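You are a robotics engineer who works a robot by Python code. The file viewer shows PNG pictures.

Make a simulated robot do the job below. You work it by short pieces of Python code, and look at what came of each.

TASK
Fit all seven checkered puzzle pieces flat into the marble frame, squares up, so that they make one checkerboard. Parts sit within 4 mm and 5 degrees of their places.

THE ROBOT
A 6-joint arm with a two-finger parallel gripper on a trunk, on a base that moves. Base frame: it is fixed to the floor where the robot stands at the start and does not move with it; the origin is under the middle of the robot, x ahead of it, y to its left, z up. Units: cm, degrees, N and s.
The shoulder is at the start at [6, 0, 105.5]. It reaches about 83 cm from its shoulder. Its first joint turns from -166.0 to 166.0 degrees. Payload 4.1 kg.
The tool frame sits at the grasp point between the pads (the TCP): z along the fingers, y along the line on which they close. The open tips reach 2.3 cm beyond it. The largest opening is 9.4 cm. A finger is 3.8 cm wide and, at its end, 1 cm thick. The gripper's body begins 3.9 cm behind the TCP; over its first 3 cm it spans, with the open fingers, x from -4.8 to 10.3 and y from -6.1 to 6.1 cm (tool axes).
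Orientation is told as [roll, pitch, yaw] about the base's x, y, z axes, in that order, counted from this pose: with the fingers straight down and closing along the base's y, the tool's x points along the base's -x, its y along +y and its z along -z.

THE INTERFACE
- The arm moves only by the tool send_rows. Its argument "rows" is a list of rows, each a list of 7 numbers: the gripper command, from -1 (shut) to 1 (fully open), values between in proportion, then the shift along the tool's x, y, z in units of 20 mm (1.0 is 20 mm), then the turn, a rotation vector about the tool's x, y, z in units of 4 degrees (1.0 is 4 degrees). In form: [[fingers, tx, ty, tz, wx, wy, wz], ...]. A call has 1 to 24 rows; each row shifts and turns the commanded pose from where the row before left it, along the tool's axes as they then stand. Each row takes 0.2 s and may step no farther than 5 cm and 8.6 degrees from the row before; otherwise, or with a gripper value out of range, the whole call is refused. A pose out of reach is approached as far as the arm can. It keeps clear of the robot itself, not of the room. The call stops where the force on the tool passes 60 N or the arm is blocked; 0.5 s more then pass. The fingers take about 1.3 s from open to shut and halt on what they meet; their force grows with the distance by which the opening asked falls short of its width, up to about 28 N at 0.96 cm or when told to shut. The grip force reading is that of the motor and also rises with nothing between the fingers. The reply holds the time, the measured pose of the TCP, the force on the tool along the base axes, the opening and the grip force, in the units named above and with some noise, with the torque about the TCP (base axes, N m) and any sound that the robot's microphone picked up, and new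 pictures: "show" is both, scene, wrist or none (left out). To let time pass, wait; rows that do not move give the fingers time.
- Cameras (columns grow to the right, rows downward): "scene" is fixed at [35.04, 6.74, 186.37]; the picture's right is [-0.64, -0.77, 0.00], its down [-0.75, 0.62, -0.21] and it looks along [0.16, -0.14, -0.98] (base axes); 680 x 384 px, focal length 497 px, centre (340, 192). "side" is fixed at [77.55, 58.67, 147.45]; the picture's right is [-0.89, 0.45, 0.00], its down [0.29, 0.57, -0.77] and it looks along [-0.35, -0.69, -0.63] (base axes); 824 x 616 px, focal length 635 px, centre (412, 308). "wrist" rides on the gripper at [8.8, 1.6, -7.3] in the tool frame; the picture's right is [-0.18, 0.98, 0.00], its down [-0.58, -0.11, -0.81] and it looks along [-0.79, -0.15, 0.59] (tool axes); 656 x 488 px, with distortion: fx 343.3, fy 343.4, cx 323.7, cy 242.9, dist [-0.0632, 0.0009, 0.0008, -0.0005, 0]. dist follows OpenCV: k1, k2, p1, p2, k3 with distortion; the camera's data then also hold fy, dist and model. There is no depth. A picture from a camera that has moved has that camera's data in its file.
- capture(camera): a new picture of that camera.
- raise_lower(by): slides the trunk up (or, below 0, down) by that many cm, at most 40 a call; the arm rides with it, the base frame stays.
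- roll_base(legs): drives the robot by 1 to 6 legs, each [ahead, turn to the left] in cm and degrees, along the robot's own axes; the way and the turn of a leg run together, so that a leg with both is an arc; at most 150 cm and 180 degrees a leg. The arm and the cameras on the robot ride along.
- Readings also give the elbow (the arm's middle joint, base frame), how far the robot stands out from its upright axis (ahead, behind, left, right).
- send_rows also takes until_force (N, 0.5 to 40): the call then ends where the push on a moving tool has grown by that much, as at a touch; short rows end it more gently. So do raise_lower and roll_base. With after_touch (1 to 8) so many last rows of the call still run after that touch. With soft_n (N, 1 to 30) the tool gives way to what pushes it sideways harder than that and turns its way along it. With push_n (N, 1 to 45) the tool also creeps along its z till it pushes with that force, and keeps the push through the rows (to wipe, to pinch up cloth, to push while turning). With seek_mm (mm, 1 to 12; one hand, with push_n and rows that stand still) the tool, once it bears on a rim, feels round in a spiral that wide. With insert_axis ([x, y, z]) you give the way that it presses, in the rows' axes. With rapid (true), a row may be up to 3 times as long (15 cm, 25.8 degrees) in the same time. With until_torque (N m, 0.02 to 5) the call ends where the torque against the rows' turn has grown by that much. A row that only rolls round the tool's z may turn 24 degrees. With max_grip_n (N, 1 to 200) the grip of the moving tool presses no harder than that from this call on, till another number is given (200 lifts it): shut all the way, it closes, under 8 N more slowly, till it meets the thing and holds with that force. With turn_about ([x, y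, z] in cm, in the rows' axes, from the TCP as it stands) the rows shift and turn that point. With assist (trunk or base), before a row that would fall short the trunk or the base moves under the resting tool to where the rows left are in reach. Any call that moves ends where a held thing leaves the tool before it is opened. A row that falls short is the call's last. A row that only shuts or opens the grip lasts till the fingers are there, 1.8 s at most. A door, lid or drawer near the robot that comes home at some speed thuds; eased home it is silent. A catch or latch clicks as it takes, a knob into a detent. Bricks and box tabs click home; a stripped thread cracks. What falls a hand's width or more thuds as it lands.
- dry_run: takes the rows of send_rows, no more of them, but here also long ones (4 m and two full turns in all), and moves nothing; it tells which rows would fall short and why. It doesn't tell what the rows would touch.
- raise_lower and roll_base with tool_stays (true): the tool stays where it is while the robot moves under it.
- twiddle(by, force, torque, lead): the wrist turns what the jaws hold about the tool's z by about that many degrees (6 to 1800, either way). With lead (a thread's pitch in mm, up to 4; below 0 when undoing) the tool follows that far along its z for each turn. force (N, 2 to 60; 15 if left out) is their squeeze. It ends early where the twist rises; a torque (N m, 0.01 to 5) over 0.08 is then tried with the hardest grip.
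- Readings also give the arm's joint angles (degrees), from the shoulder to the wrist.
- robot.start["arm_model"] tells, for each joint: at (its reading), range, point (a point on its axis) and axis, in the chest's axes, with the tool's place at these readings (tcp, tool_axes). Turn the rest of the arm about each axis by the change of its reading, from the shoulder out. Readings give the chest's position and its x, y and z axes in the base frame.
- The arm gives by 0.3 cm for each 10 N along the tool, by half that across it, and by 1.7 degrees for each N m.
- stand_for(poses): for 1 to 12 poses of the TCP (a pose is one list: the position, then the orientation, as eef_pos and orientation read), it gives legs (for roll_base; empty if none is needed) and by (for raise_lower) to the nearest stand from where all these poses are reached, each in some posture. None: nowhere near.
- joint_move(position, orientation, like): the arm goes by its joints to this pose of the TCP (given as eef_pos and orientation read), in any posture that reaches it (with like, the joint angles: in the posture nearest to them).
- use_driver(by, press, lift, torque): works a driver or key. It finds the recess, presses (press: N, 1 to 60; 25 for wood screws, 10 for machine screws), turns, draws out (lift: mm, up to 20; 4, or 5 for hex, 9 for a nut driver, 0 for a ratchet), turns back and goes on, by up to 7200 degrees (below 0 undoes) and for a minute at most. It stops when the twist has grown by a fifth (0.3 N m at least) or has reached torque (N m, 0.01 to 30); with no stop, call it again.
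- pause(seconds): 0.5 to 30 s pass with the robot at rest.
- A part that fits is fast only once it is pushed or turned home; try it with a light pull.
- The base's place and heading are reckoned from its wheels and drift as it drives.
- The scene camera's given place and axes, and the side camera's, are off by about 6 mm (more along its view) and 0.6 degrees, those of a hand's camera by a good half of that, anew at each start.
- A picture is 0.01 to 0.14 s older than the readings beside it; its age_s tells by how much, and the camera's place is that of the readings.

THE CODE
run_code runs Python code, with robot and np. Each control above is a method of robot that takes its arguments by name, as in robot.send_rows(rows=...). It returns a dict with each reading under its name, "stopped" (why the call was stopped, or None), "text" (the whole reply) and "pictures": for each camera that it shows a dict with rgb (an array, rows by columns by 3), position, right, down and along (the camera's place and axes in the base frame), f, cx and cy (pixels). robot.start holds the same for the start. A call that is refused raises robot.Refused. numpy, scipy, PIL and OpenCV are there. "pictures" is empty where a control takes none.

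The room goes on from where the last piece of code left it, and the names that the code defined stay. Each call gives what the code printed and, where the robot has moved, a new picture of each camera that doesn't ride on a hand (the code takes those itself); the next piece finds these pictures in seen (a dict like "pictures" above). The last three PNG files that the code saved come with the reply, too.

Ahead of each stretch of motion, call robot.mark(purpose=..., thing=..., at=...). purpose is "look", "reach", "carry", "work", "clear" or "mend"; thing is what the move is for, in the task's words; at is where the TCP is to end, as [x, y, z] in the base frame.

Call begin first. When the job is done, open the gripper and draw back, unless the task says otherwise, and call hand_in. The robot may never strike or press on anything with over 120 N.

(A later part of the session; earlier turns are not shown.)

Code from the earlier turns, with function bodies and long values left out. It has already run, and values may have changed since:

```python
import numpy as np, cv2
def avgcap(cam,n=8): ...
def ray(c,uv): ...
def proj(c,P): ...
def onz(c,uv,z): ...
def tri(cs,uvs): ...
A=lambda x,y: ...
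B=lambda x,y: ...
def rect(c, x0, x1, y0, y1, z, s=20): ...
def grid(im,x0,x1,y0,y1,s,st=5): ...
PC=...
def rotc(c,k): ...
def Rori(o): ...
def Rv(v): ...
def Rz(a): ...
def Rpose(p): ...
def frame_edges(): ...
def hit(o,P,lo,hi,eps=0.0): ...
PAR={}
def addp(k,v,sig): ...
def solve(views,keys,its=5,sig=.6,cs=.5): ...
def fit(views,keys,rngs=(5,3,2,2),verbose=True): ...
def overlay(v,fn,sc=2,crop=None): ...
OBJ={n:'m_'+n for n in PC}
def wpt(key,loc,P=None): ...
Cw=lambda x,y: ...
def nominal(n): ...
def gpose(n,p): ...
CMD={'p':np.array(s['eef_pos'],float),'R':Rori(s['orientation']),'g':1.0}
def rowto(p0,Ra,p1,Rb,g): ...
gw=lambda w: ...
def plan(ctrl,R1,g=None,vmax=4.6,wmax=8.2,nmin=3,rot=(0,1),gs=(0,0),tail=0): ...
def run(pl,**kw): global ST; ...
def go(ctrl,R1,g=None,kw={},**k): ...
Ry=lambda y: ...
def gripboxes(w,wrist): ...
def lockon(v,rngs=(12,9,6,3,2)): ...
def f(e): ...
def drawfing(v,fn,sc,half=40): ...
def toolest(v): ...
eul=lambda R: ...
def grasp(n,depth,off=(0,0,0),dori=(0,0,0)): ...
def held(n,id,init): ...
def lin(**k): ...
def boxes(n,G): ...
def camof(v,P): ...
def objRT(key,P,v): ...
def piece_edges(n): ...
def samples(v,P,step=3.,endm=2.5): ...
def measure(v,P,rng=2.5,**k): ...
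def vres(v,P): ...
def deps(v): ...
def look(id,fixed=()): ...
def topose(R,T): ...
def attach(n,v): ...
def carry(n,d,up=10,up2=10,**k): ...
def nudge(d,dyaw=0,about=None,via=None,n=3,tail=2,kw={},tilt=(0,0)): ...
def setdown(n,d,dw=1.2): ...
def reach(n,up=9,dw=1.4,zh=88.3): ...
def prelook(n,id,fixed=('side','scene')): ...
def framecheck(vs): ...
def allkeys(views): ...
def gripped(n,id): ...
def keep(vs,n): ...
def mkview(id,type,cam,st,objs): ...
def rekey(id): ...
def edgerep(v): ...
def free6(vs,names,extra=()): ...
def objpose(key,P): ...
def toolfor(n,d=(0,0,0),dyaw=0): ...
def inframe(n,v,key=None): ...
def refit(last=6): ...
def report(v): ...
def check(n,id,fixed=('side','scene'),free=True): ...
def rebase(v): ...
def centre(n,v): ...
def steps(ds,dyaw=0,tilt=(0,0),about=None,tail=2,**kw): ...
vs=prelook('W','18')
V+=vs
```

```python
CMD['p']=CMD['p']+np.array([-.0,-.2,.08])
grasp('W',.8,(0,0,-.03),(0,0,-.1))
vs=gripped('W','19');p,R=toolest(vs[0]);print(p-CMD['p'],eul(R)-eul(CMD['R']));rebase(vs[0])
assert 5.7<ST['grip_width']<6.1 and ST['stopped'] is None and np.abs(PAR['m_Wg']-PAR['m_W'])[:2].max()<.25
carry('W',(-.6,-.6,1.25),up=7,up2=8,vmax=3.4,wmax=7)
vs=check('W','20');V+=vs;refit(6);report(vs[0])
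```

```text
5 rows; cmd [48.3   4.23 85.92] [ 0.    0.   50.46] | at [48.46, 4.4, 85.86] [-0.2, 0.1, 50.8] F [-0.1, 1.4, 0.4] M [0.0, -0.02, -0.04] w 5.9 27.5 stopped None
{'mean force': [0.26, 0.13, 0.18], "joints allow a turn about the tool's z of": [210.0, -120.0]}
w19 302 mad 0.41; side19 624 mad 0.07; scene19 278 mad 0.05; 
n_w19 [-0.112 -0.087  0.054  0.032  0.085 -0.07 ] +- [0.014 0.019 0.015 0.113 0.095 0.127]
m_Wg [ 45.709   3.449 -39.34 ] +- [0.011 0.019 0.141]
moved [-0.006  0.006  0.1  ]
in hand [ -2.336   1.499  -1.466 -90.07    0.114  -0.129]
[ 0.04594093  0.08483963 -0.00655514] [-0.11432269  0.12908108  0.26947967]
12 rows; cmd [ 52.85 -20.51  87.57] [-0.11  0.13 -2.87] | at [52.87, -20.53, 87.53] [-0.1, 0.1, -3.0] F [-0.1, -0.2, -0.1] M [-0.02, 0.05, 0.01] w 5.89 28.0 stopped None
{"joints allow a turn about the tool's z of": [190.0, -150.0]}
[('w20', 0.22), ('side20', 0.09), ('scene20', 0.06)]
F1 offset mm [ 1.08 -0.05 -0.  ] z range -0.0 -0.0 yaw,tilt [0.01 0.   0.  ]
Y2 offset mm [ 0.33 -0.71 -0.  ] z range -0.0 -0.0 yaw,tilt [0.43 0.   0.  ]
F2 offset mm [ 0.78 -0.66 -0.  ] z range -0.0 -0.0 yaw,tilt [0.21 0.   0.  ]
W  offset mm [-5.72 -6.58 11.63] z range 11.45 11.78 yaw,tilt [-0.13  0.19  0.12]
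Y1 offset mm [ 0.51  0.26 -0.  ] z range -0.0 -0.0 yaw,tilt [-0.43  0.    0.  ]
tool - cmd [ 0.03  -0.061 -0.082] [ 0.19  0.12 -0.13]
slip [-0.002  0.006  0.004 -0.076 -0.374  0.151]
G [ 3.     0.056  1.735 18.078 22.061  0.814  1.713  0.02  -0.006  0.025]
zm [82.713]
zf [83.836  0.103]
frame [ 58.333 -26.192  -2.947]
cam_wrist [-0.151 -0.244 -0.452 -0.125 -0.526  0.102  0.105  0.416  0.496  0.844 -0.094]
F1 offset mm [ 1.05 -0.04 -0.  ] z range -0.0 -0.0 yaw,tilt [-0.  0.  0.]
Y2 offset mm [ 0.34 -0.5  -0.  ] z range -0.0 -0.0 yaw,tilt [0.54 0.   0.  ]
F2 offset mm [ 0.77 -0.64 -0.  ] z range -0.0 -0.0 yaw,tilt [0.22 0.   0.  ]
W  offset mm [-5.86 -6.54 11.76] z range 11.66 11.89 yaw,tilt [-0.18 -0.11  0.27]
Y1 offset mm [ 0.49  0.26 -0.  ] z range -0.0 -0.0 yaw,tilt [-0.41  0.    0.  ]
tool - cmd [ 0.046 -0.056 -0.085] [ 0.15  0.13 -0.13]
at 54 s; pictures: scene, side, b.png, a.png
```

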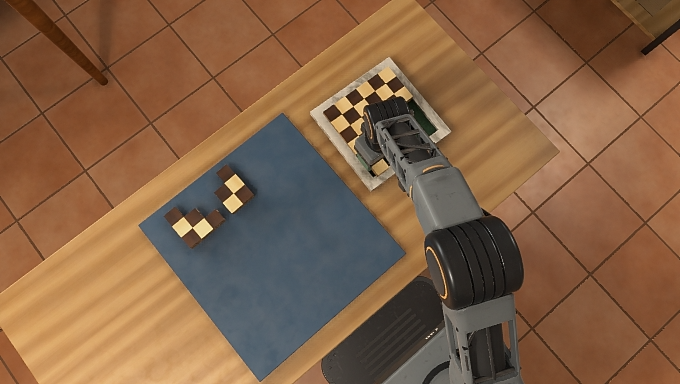

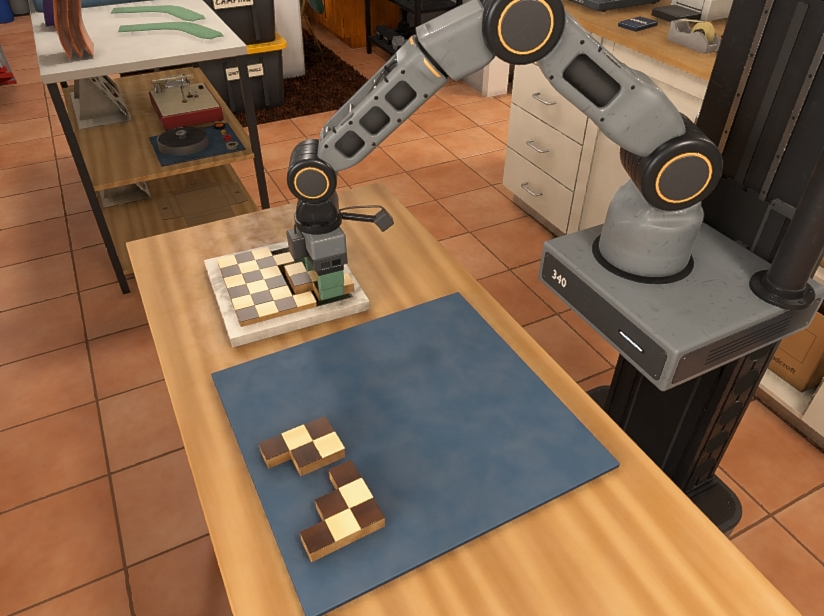

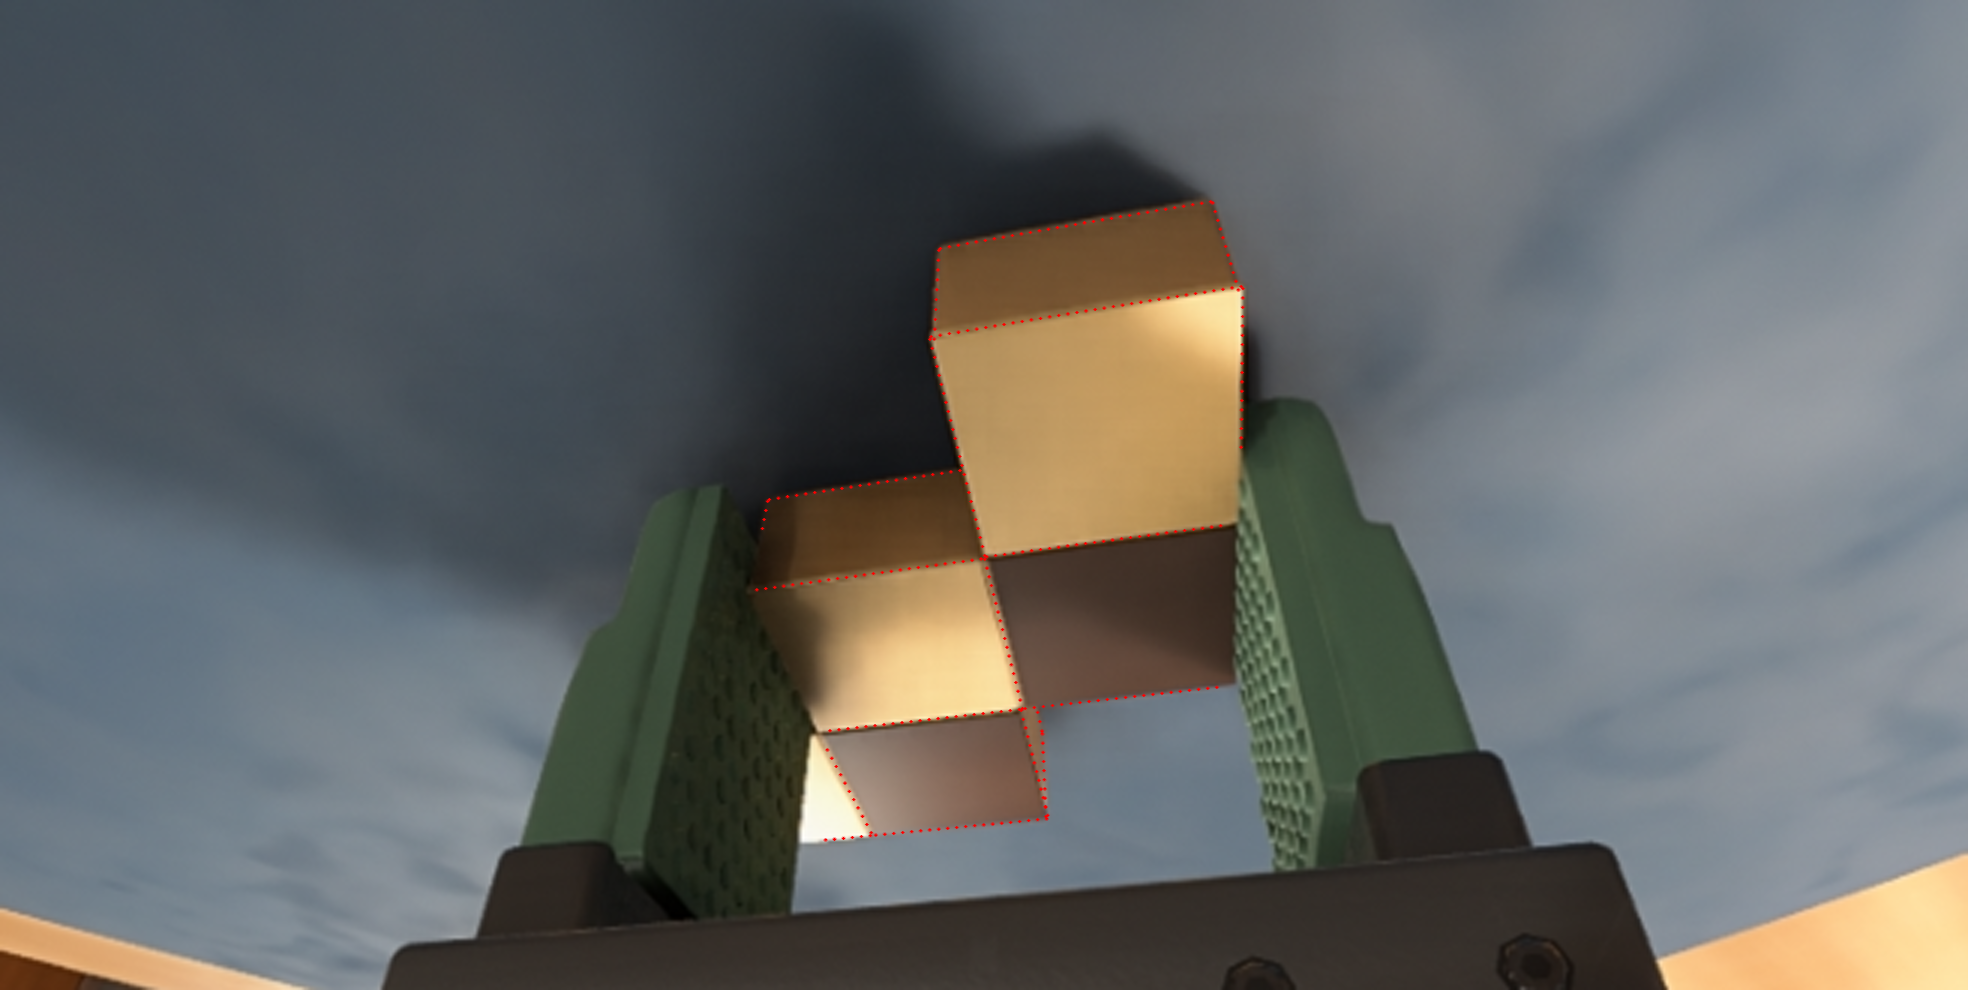

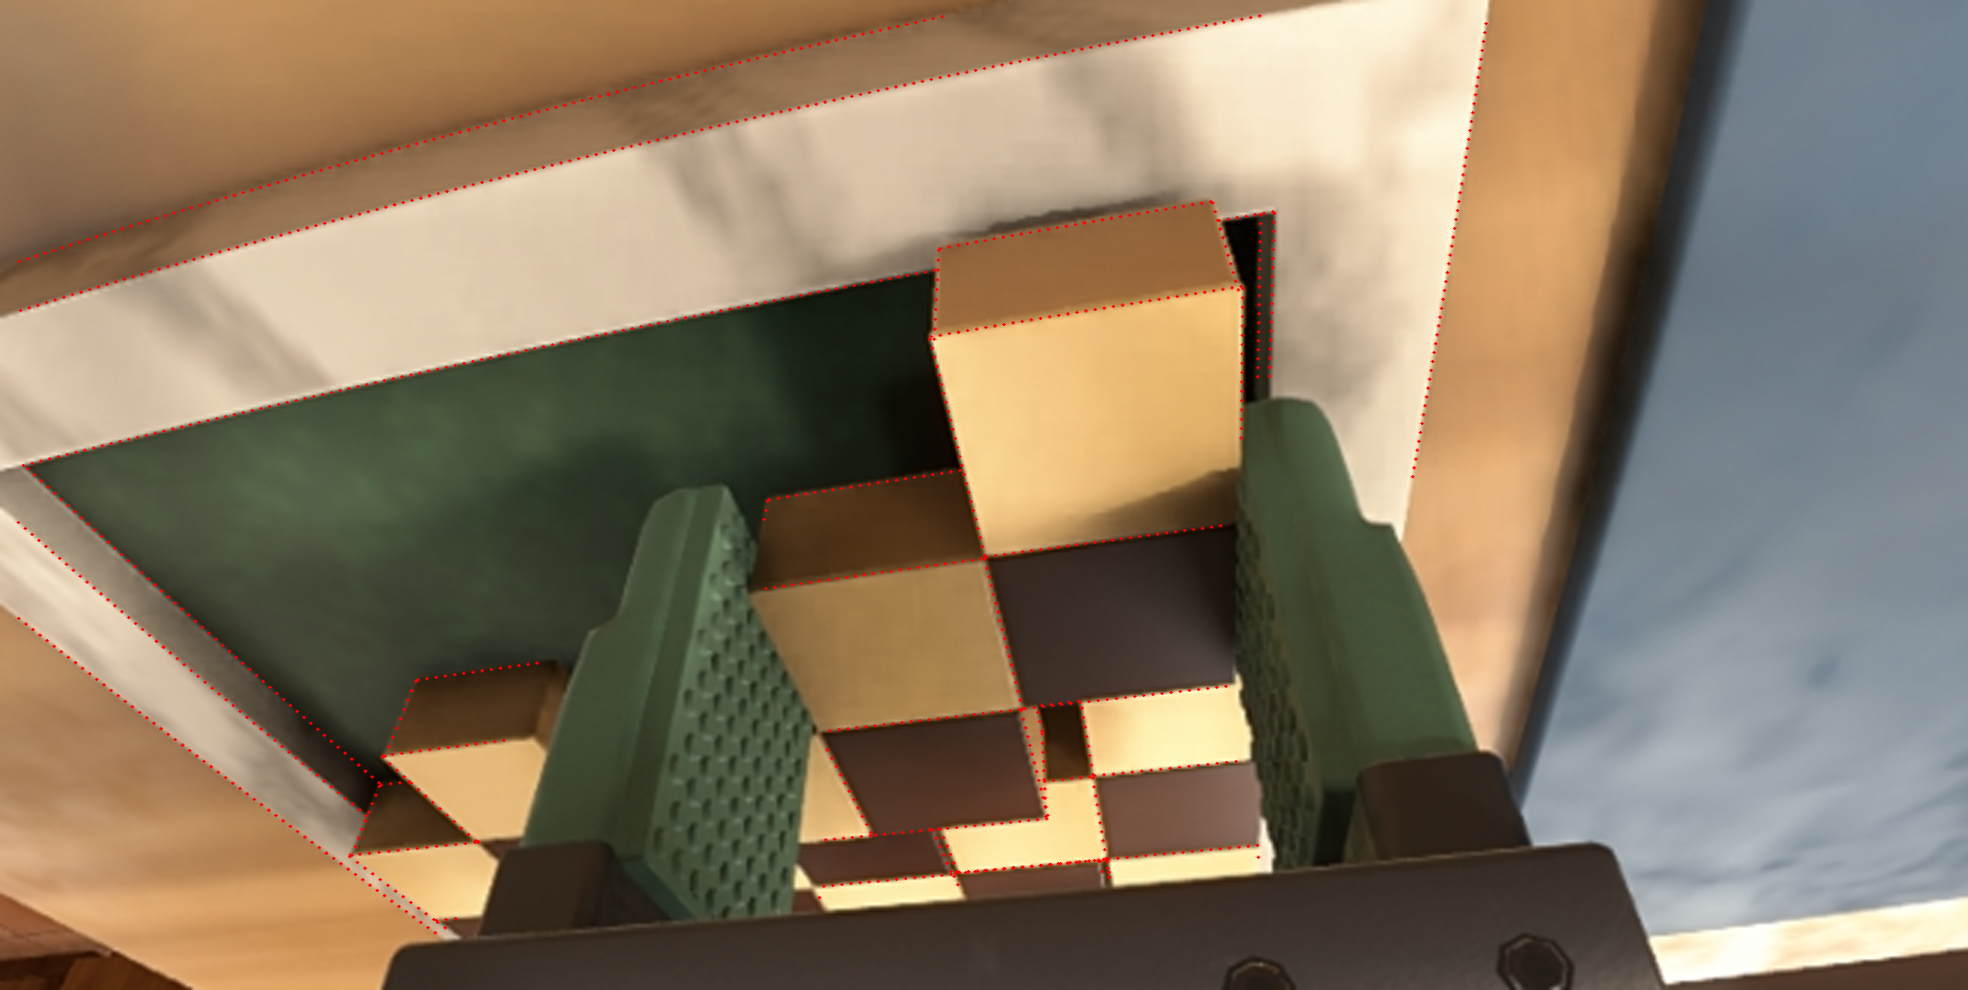

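```python
rebase(vs[0])
steps([(.36,.15,-.04),(.31,.15,-.1),(0,.1,-.3),(0,.1,-.38),(.01,.12,-.27),(.02,.11,-.12)],dyaw=.15,tilt=(0,-.15),about=centre('W',vs[0]),until_force=9)
vs=check('W','21');V+=vs
```

```text
8 rows; cmd [ 53.63 -19.87  86.28] [ 0.04  0.11 -2.85] | at [53.44, -19.83, 86.29] [-0.2, 0.0, -2.8] F [2.7, -4.5, 1.7] M [-0.05, 0.0, 0.13] w 5.89 27.6 stopped None
{'mean force': [2.31, -4.81, 2.05], "joints allow a turn about the tool's z of": [190.0, -150.0]}
[('w21', 0.16), ('side21', 0.08), ('scene21', 0.06)]
F1 offset mm [ 1.03 -0.13 -0.  ] z range -0.0 -0.0 yaw,tilt [-0.13  0.    0.  ]
Y2 offset mm [ 0.01 -0.51 -0.  ] z range -0.0 -0.0 yaw,tilt [0.39 0.   0.  ]
F2 offset mm [ 0.77 -0.59 -0.  ] z range -0.0 -0.0 yaw,tilt [0.16 0.   0.  ]
W  offset mm [-0.55  0.55  0.09] z range 0.01 0.18 yaw,tilt [-0.02 -0.23  0.13]
Y1 offset mm [ 0.38  0.05 -0.  ] z range -0.0 -0.0 yaw,tilt [-0.66  0.    0.  ]
tool - cmd [-0.17  -0.01   0.041] [-0.12  0.01  0.01]
slip [ 0.006 -0.003 -0.003  0.003 -0.207  0.192]
at 56 s; pictures: scene, side, a.png
```

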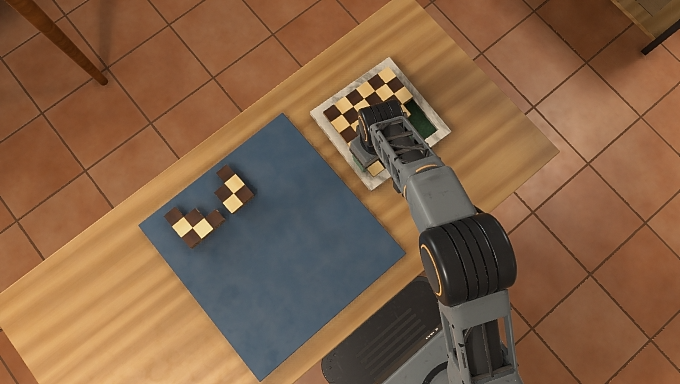

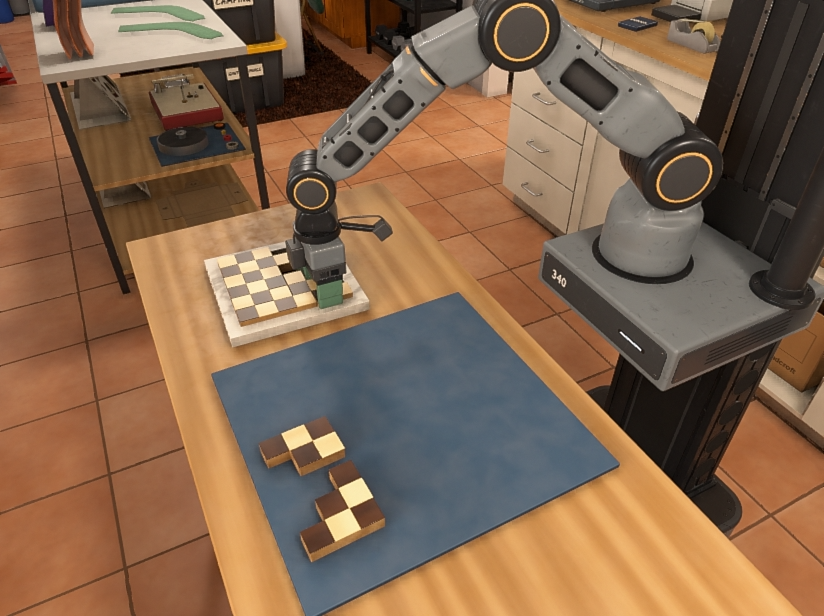

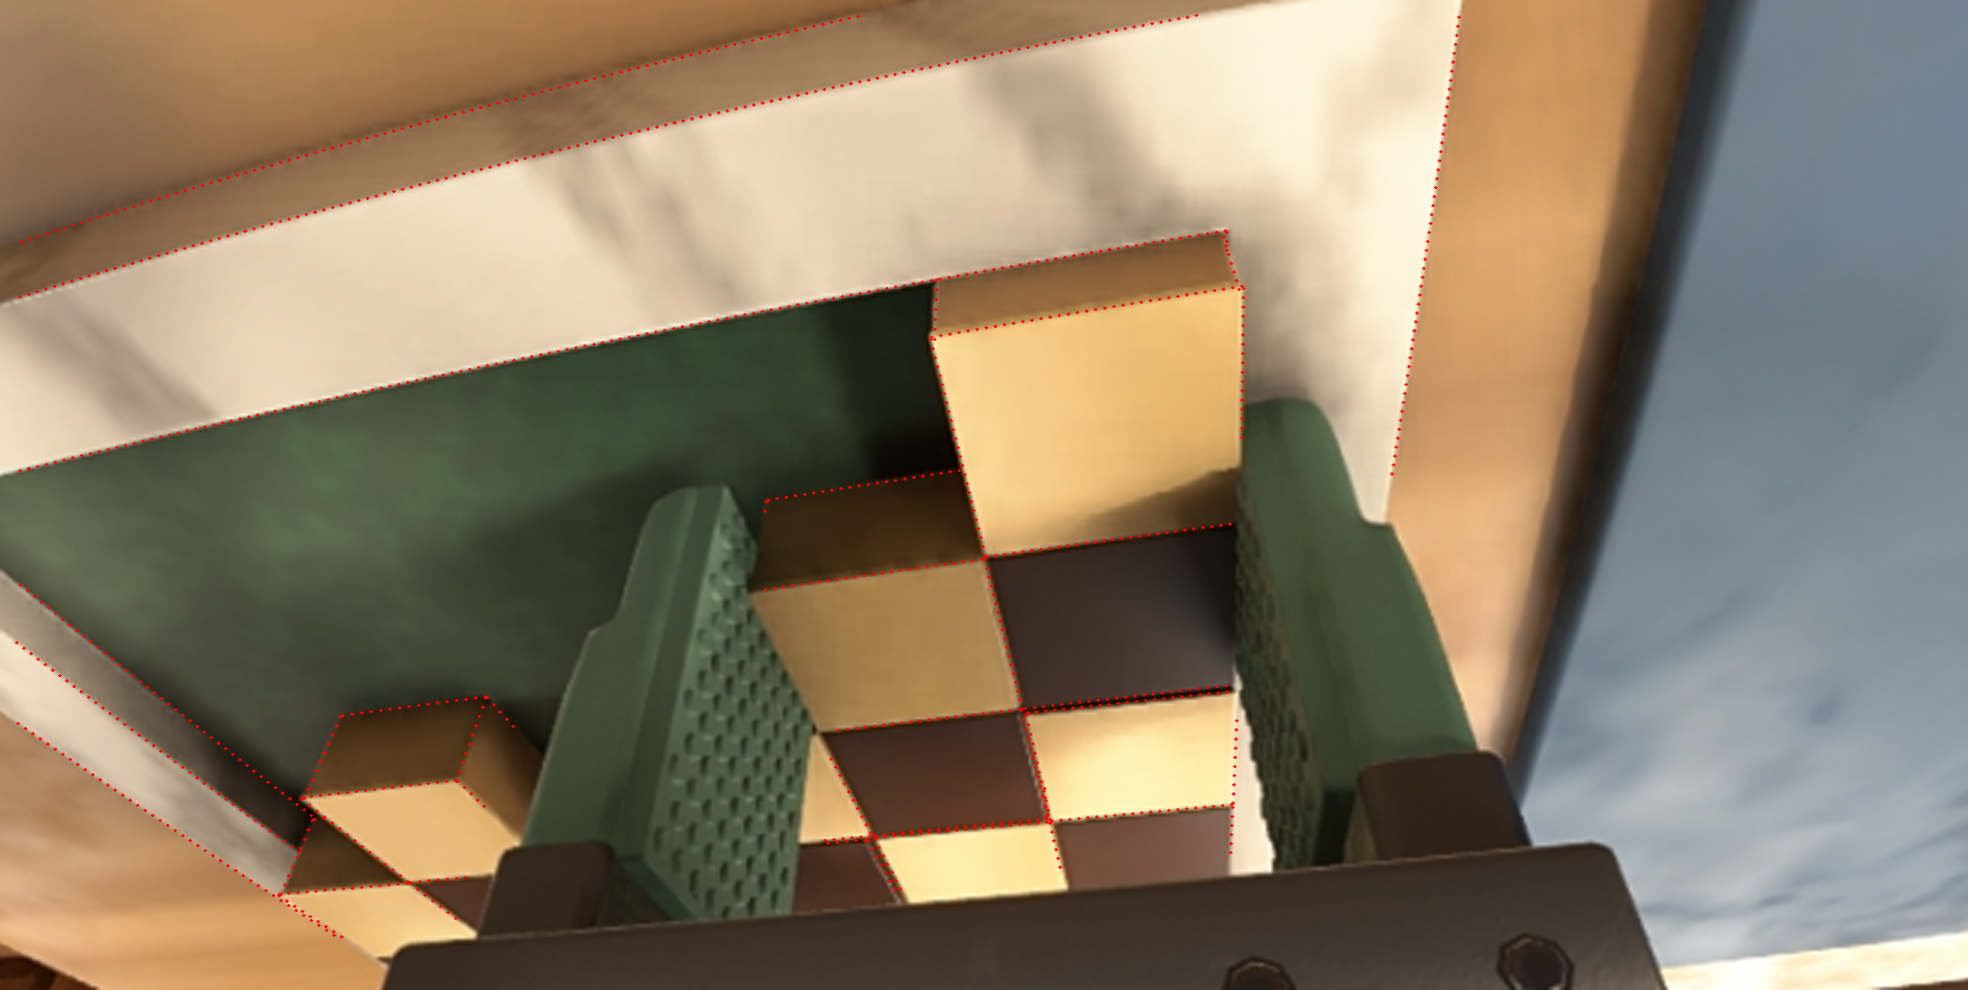

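```python
setdown('W',(.2,-.045,.03))
assert ST['grip_width']>6.6
CMD['p']=CMD['p']+np.array([-.12,.06,.02])
reach('P',up=7,dw=.9);rekey('22');vs=prelook('P','22');framecheck(vs);V+=vs
refit(3);report(vs[0])
a=gpose('P',PAR['m_P']);R=Rz(a[2])
for q in [(-1.5,-1.5),(1.5,-1.5)]: print('H corner in grasp axes',R.T@(wpt('m_H',[q[0],q[1],0])-[a[0],a[1],0]))
```

```text
2 rows; cmd [ 53.82 -19.93  86.31] [ 0.04  0.11 -2.85] | at [53.63, -19.9, 86.38] [0.0, 0.2, -2.7] F [-2.2, -3.5, 1.9] M [0.04, 0.02, 0.12] w 5.89 28.1 stopped None
{"joints allow a turn about the tool's z of": [190.0, -150.0]}
1 rows; cmd [ 53.82 -19.93  86.31] [ 0.04  0.11 -2.85] | at [53.74, -19.8, 86.29] [-0.1, 0.1, -2.7] F [-0.3, -0.3, 1.0] M [0.02, 0.04, 0.0] w 7.18 0.0 stopped None
{'mean force': [-0.82, -0.96, 0.37], "joints allow a turn about the tool's z of": [190.0, -150.0]}
9 rows; cmd [66.48  8.18 88.3 ] [0.   0.   2.56] | at [66.43, 8.39, 88.18] [-0.2, 0.0, 2.3] F [0.5, 0.8, -0.2] M [0.01, 0.0, 0.0] w 6.85 0.1 stopped None
{"joints allow a turn about the tool's z of": [160.0, -170.0]}
w22 829 mad 0.29; side22 159 mad 0.08; scene22 235 mad 0.05; 
n_w22 [ 0.065 -0.097 -0.051 -0.137 -0.207 -0.082] +- [0.006 0.004 0.006 0.033 0.046 0.031]
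f_F1_22 [ 59.546 -33.784  86.914] +- [0.02  0.014 0.321]
f_Y2_22 [ 65.465 -34.125  -3.077] +- [0.025 0.016 0.264]
f_F2_22 [ 63.095 -21.994 -92.57 ] +- [0.02  0.022 0.514]
f_W_22 [ 51.332 -18.284 -92.827] +- [0.021 0.02  0.254]
f_Y1_22 [ 57.268 -18.598  -3.247] +- [0.016 0.046 0.697]
tool - cmd [ 0.012  0.115 -0.171] [-0.34 -0.2  -0.34]
F1 offset mm [ 1.08 -0.19 -0.  ] z range -0.0 -0.0 yaw,tilt [-0.14  0.    0.  ]
Y2 offset mm [ 0.4  -0.54 -0.  ] z range -0.0 -0.0 yaw,tilt [-0.13  0.    0.  ]
F2 offset mm [ 0.56 -0.63 -0.  ] z range -0.0 -0.0 yaw,tilt [0.38 0.   0.  ]
W  offset mm [ 1.07  0.45 -0.  ] z range -0.0 -0.0 yaw,tilt [0.12 0.   0.  ]
Y1 offset mm [ 0.43  0.07 -0.  ] z range -0.0 -0.0 yaw,tilt [-0.3  0.   0. ]
frame moved [0.003 0.    0.022]
G [ 3.     0.055  1.735 18.079 22.06   0.813  1.713  0.021 -0.006  0.025]
zm [82.713]
zf [83.834  0.104]
frame [ 58.333 -26.189  -2.935]
cam_wrist [-0.157 -0.244 -0.459 -0.154 -0.543  0.099  0.102  0.524  0.308  1.024 -0.065]
F1 offset mm [ 1.08 -0.19 -0.  ] z range -0.0 -0.0 yaw,tilt [-0.15  0.    0.  ]
Y2 offset mm [ 0.4  -0.54 -0.  ] z range -0.0 -0.0 yaw,tilt [-0.13  0.    0.  ]
F2 offset mm [ 0.56 -0.62 -0.  ] z range -0.0 -0.0 yaw,tilt [0.37 0.   0.  ]
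W  offset mm [ 1.08  0.46 -0.  ] z range -0.0 -0.0 yaw,tilt [0.12 0.   0.  ]
Y1 offset mm [ 0.43  0.08 -0.  ] z range -0.0 -0.0 yaw,tilt [-0.3  0.   0. ]
tool - cmd [ 0.003  0.121 -0.168] [-0.34 -0.19 -0.32]
H corner in grasp axes [-3.68101326  4.8860252  84.44754777]
H corner in grasp axes [-0.68108772  4.86488937 84.44754777]
at 60 s; pictures: scene, side, a.png
```

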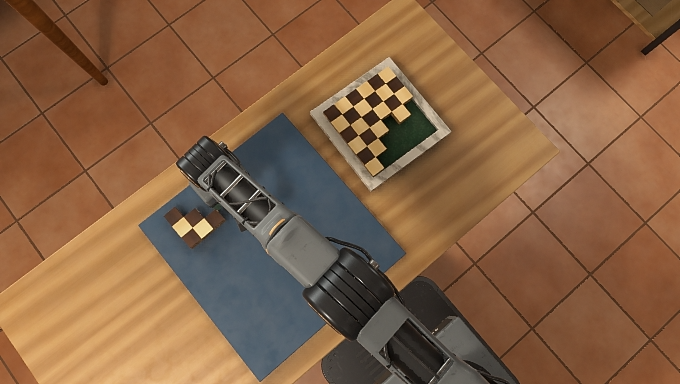

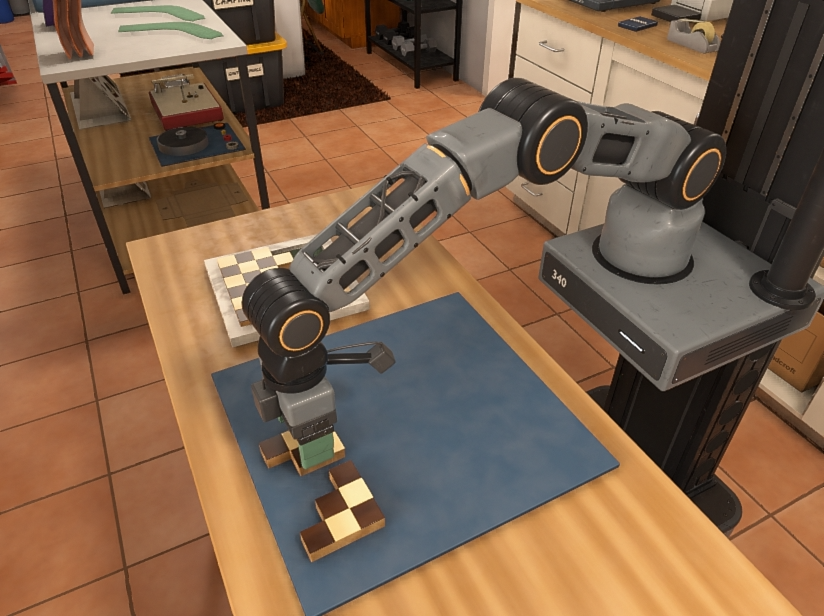

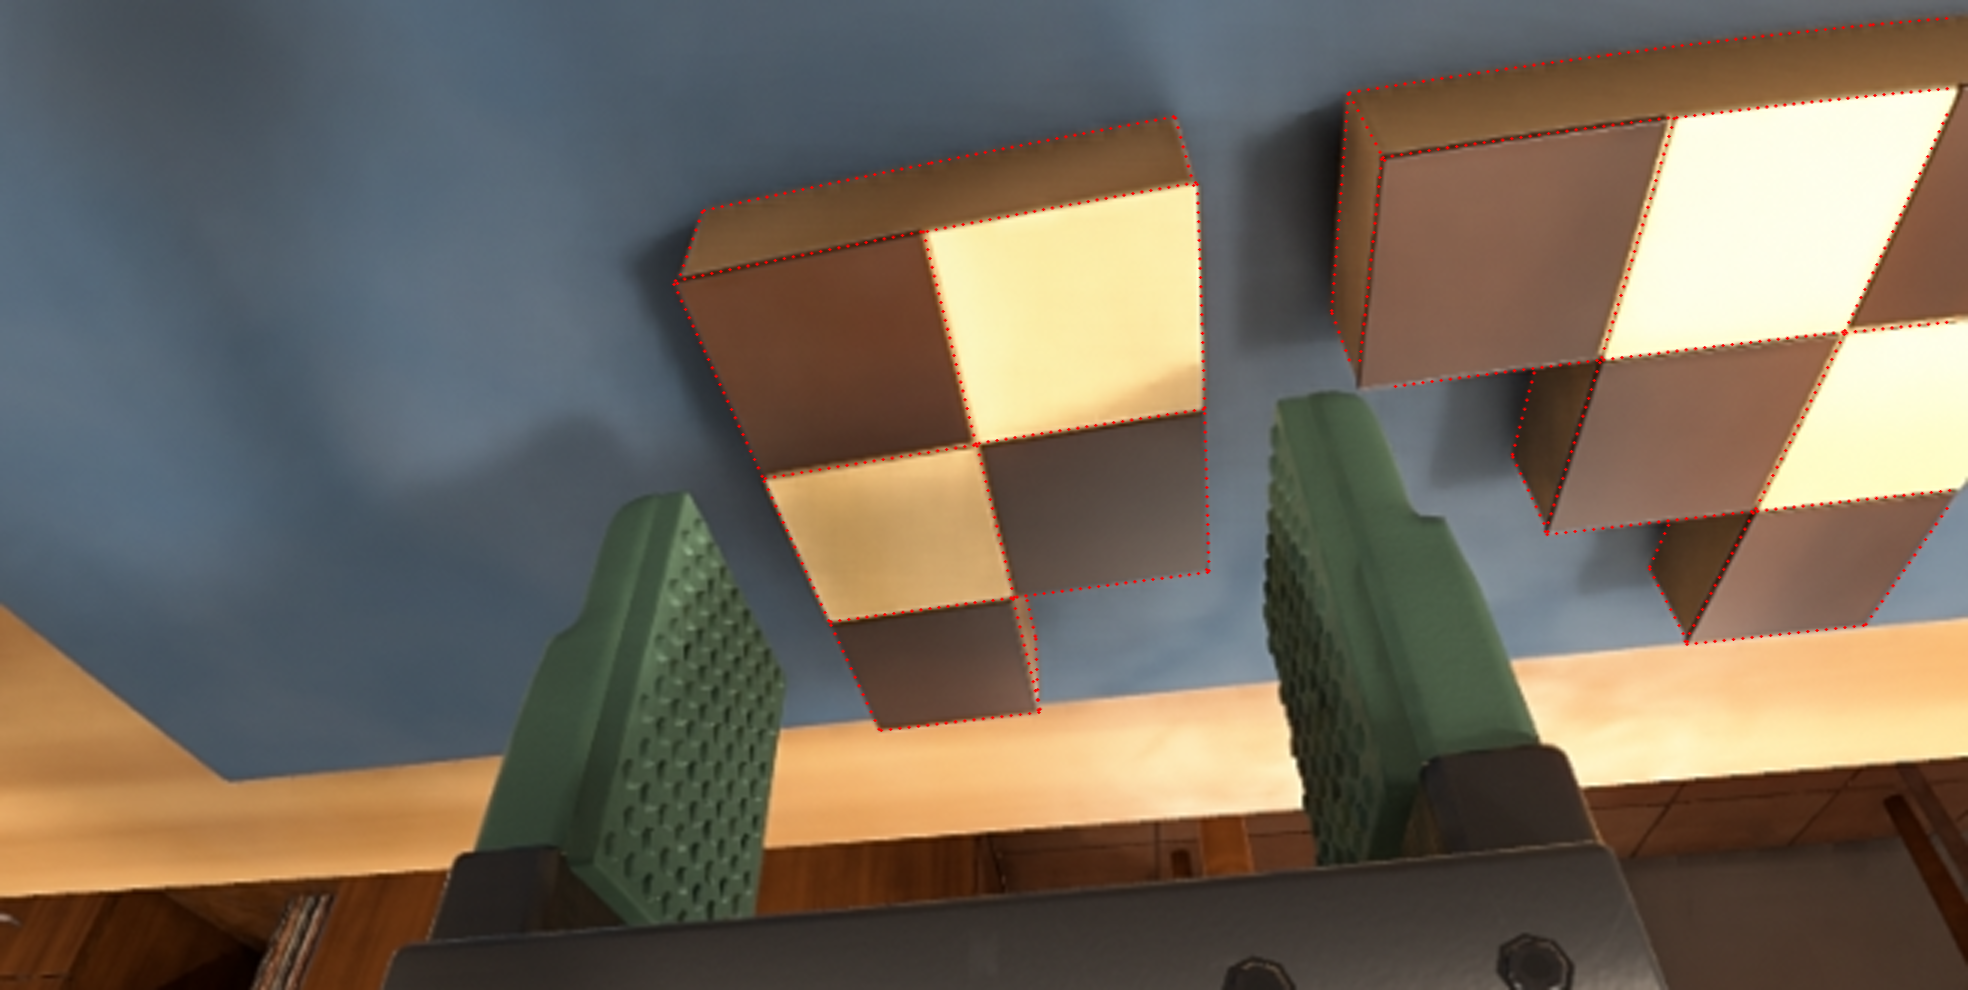

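```python
CMD['p']=CMD['p']+np.array([0,.09,-.1]);CMD['R']=Rv([-.25,-.15,-.25])@CMD['R']
grasp('P',.8,(0,0,-.02))
vs=gripped('P','23');p,R=toolest(vs[0]);print(p-CMD['p'],eul(R)-eul(CMD['R']));rebase(vs[0])
assert 5.7<ST['grip_width']<6.1 and ST['stopped'] is None and np.abs(PAR['m_Pg']-PAR['m_P'])[:2].max()<.25
carry('P',(-.6,-.5,1.3),up=8,up2=10,vmax=4.0)
vs=check('P','24');V+=vs;refit(6);report(vs[0])
```

```text
5 rows; cmd [66.48  8.18 85.93] [0.   0.   2.56] | at [66.53, 8.35, 85.97] [0.2, 0.2, 2.7] F [-0.5, -0.8, -0.2] M [0.02, 0.03, -0.03] w 5.87 27.1 stopped None
{'mean force': [-0.05, 0.3, -0.1], "joints allow a turn about the tool's z of": [160.0, -170.0]}
w23 757 mad 0.41; side23 151 mad 0.07; scene23 240 mad 0.05; 
n_w23 [ 0.037 -0.133 -0.036 -0.185 -0.085 -0.033] +- [0.012 0.01  0.009 0.041 0.062 0.067]
m_Pg [64.286  6.608  2.706] +- [0.013 0.011 0.099]
moved [-0.01   0.025  0.143]
in hand [-2.35  -1.502 -1.491  0.04  -0.011 -0.123]
[0.0909117  0.03537673 0.00631828] [0.01076197 0.12342898 0.10293689]
15 rows; cmd [ 52.26 -32.39  87.65] [ 0.01  0.12 -2.97] | at [52.08, -32.21, 87.44] [0.1, 0.3, -2.5] F [-0.6, 0.2, -0.3] M [0.02, 0.01, 0.02] w 5.87 27.7 stopped None
{"joints allow a turn about the tool's z of": [200.0, -140.0]}
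[('w24', 0.22), ('side24', 0.09), ('scene24', 0.05)]
P  offset mm [-8.64 -3.53 11.41] z range 11.23 11.55 yaw,tilt [0.29 0.08 0.27]
F1 offset mm [ 0.92 -0.19 -0.  ] z range -0.0 -0.0 yaw,tilt [-0.03  0.    0.  ]
Y2 offset mm [ 0.38 -0.55 -0.  ] z range -0.0 -0.0 yaw,tilt [-0.13  0.    0.  ]
F2 offset mm [ 0.74 -0.62 -0.  ] z range -0.0 -0.0 yaw,tilt [0.36 0.   0.  ]
W  offset mm [ 1.13  0.56 -0.  ] z range -0.0 -0.0 yaw,tilt [-0.01  0.    0.  ]
Y1 offset mm [ 0.4   0.06 -0.  ] z range -0.0 -0.0 yaw,tilt [-0.32  0.    0.  ]
tool - cmd [-0.251  0.158 -0.158] [0.08 0.27 0.29]
slip [-0.01   0.001  0.01  -0.003 -0.061  0.033]
G [ 3.     0.055  1.735 18.08  22.06   0.814  1.711  0.022 -0.005  0.025]
zm [82.71]
zf [83.83   0.103]
frame [ 58.336 -26.186  -2.922]
cam_wrist [-0.159 -0.247 -0.464 -0.172 -0.55   0.092  0.106  0.676  0.291  1.124 -0.057]
P  offset mm [-8.74 -3.53 11.47] z range 11.28 11.61 yaw,tilt [0.29 0.03 0.29]
F1 offset mm [ 0.92 -0.2  -0.  ] z range -0.0 -0.0 yaw,tilt [-0.02  0.    0.  ]
Y2 offset mm [ 0.37 -0.56 -0.  ] z range -0.0 -0.0 yaw,tilt [-0.13  0.    0.  ]
F2 offset mm [ 0.73 -0.64 -0.  ] z range -0.0 -0.0 yaw,tilt [0.36 0.   0.  ]
W  offset mm [ 1.13  0.54 -0.  ] z range -0.0 -0.0 yaw,tilt [-0.01  0.    0.  ]
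Y1 offset mm [ 0.4   0.05 -0.  ] z range -0.0 -0.0 yaw,tilt [-0.31  0.    0.  ]
tool - cmd [-0.245  0.16  -0.162] [0.1  0.26 0.31]
at 66 s; pictures: scene, side, b.png, a.png
```

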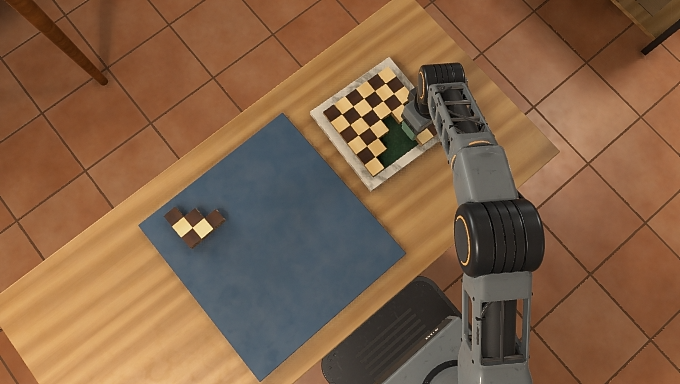

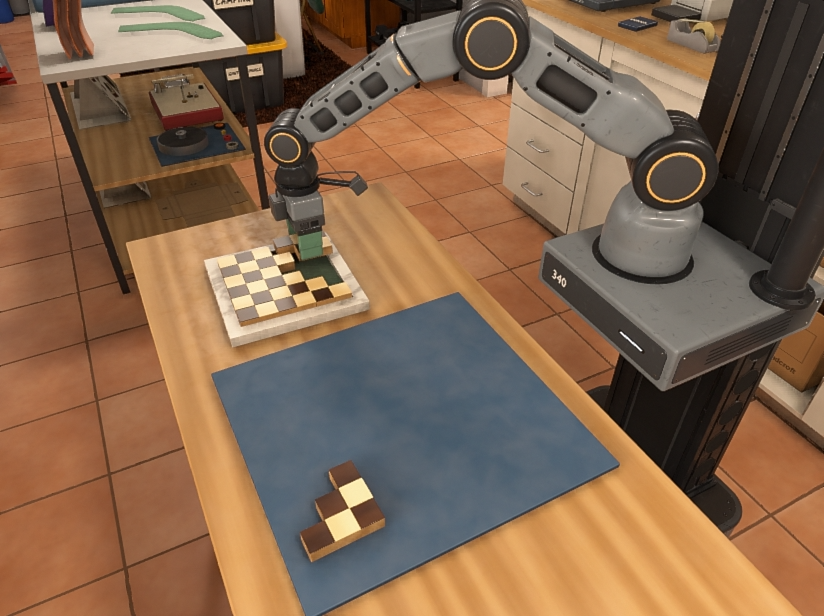

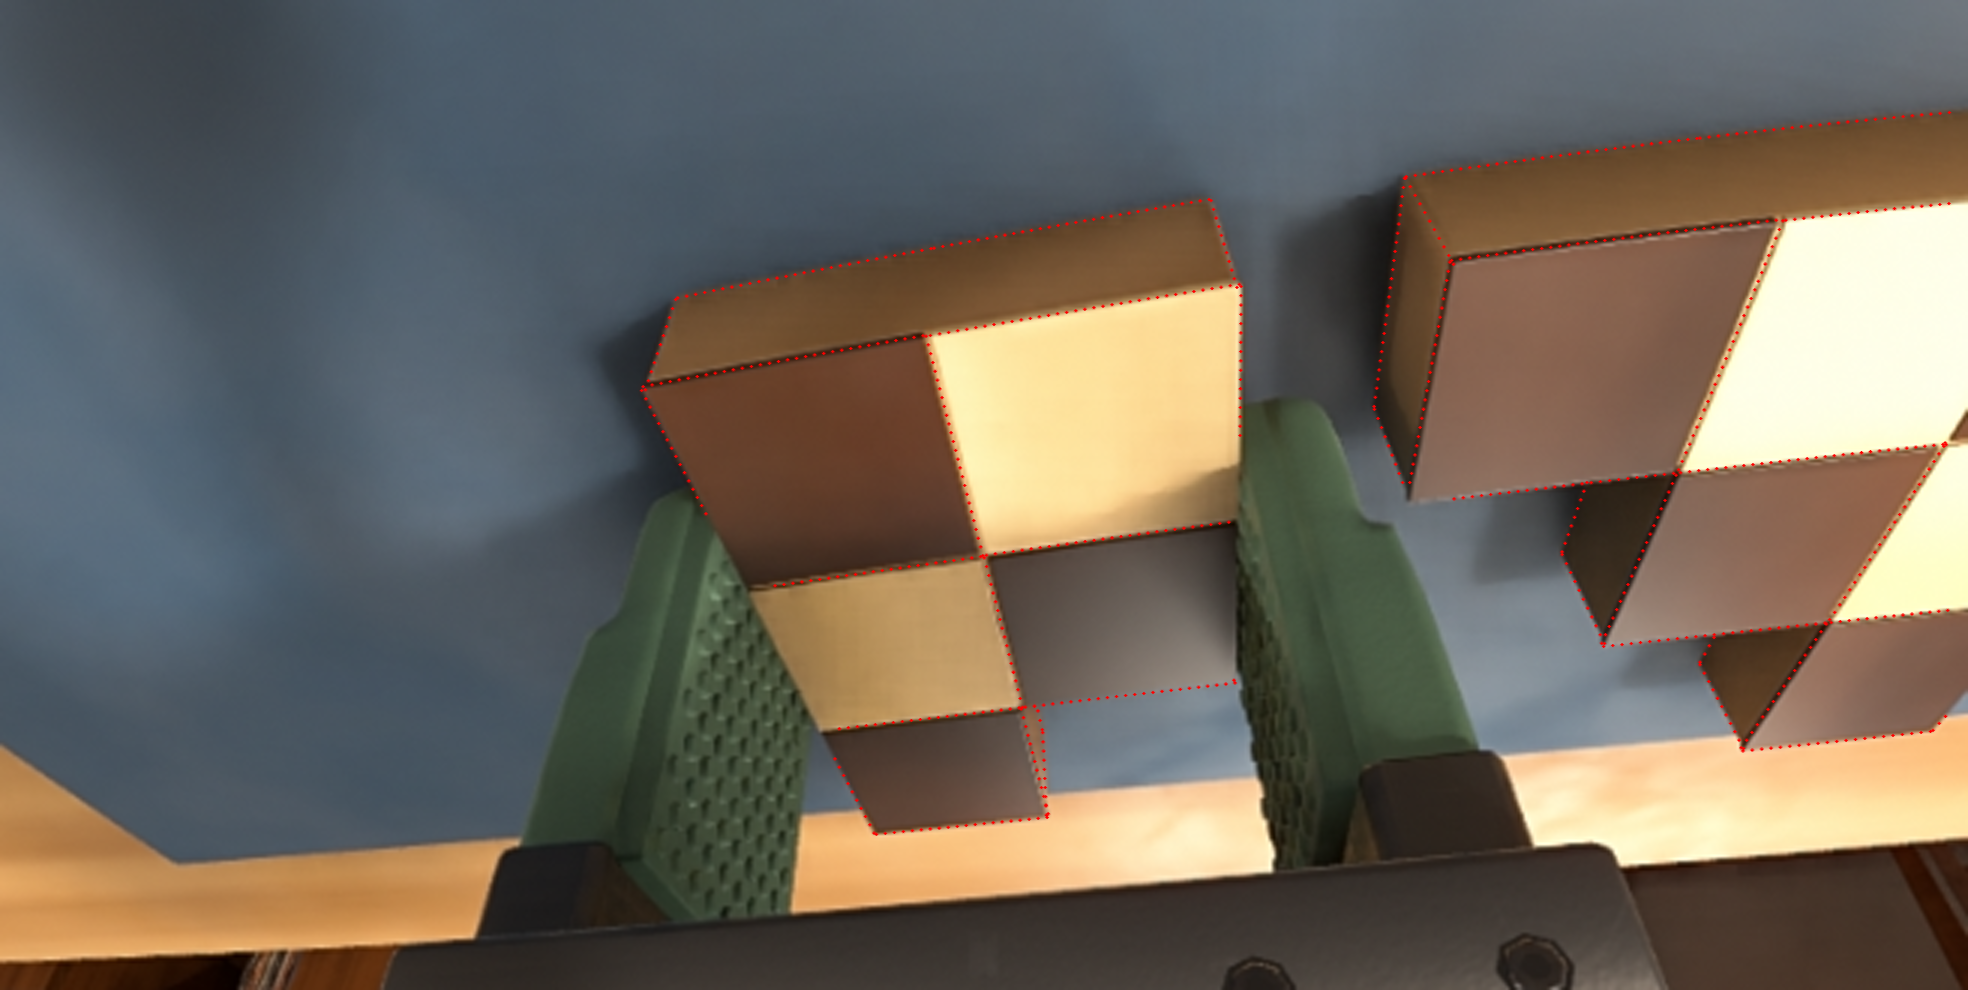

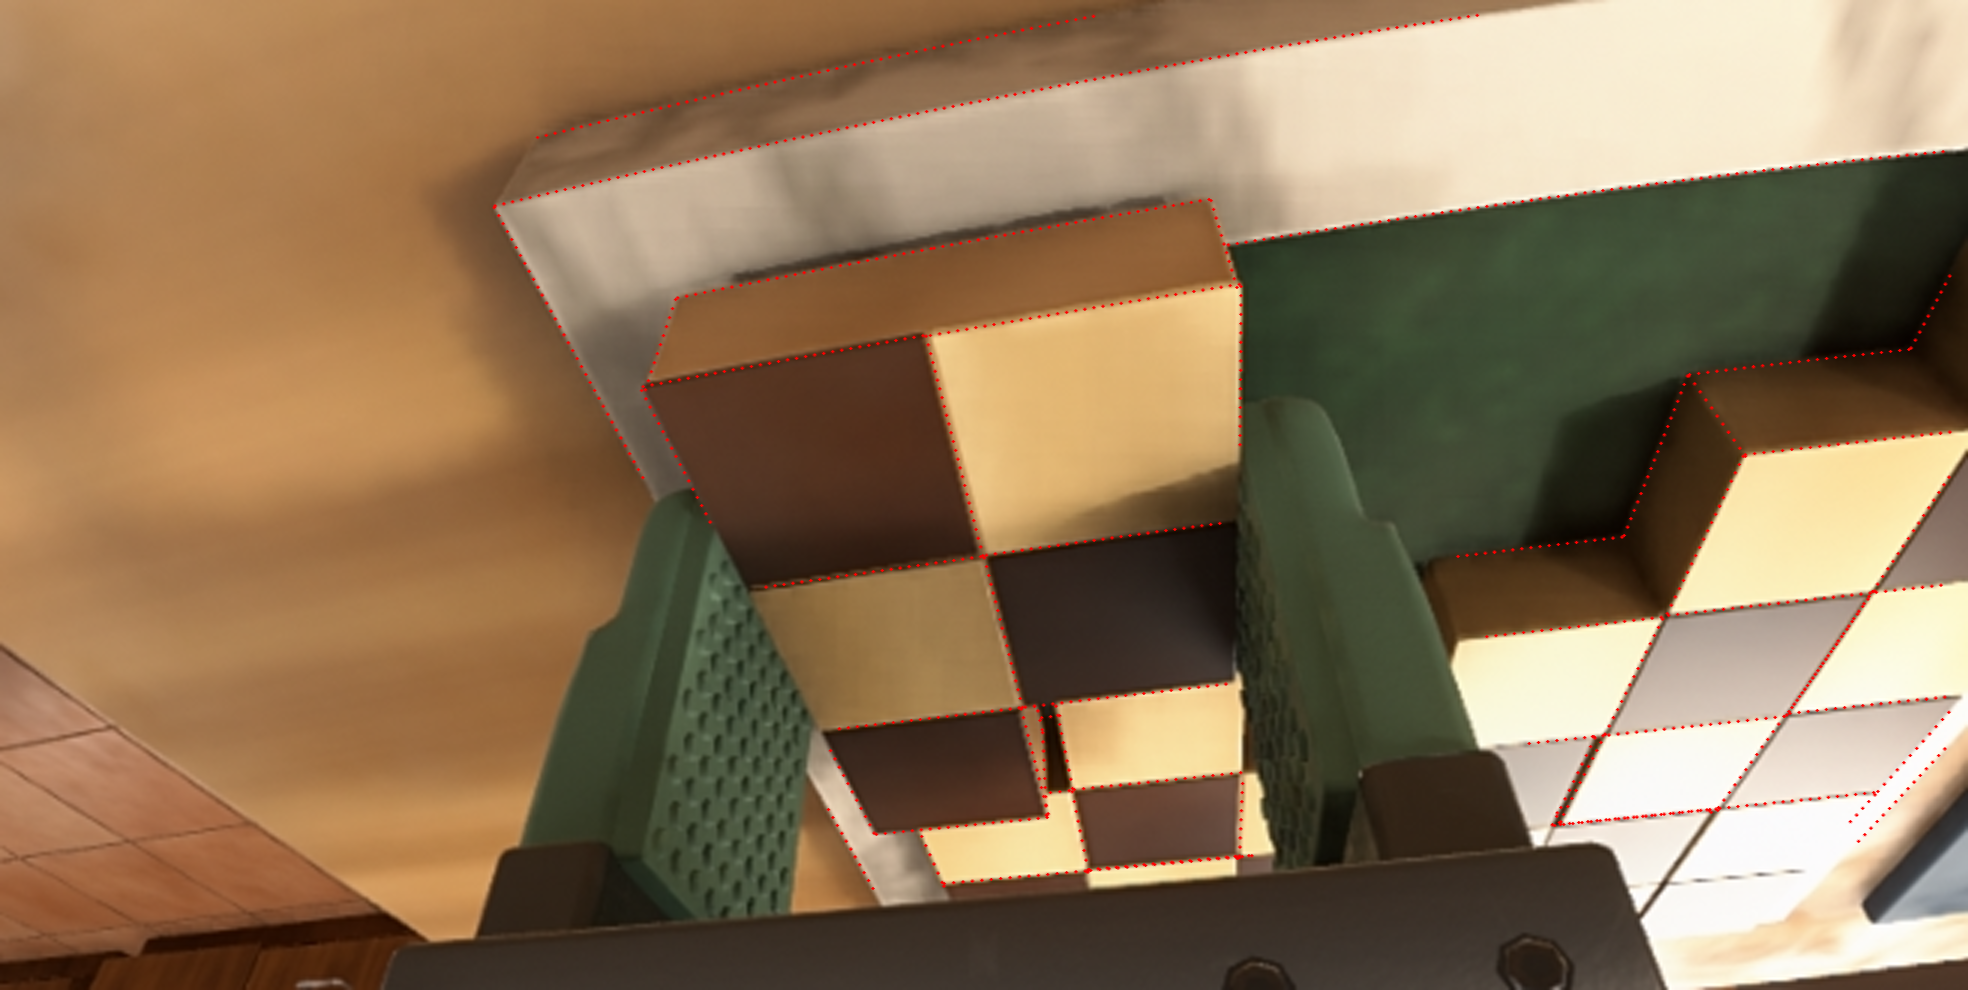

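```python
rebase(vs[0])
steps([(.3,.11,-.06),(.4,.14,-.1),(.2,.06,-.06)],dyaw=-.29,tilt=(0,-.2),about=centre('P',vs[0]),tail=1)
vs=check('P','25');V+=vs
```

```text
4 rows; cmd [ 52.93 -31.96  87.26] [ 0.11  0.19 -2.95] | at [53.15, -32.25, 87.26] [0.2, -0.1, -3.1] F [0.1, 0.5, 0.0] M [-0.01, 0.0, 0.01] w 5.87 27.7 stopped None
{"joints allow a turn about the tool's z of": [200.0, -140.0]}
[('w25', 0.19), ('side25', 0.09), ('scene25', 0.05)]
P  offset mm [ 1.43 -2.02  9.96] z range 9.87 10.04 yaw,tilt [-0.18  0.12 -0.17]
F1 offset mm [ 0.82 -0.18 -0.  ] z range -0.0 -0.0 yaw,tilt [-0.12  0.    0.  ]
Y2 offset mm [ 0.38 -0.59 -0.  ] z range -0.0 -0.0 yaw,tilt [-0.14  0.    0.  ]
F2 offset mm [ 0.75 -0.69 -0.  ] z range -0.0 -0.0 yaw,tilt [0.37 0.   0.  ]
W  offset mm [ 1.13  0.53 -0.  ] z range -0.0 -0.0 yaw,tilt [-0.01  0.    0.  ]
Y1 offset mm [ 0.41  0.02 -0.  ] z range -0.0 -0.0 yaw,tilt [-0.51  0.    0.  ]
tool - cmd [ 0.103 -0.166  0.069] [ 0.09 -0.26 -0.18]
slip [ 0.009  0.002 -0.012 -0.044 -0.032 -0.049]
at 67 s; pictures: scene, side, a.png
```

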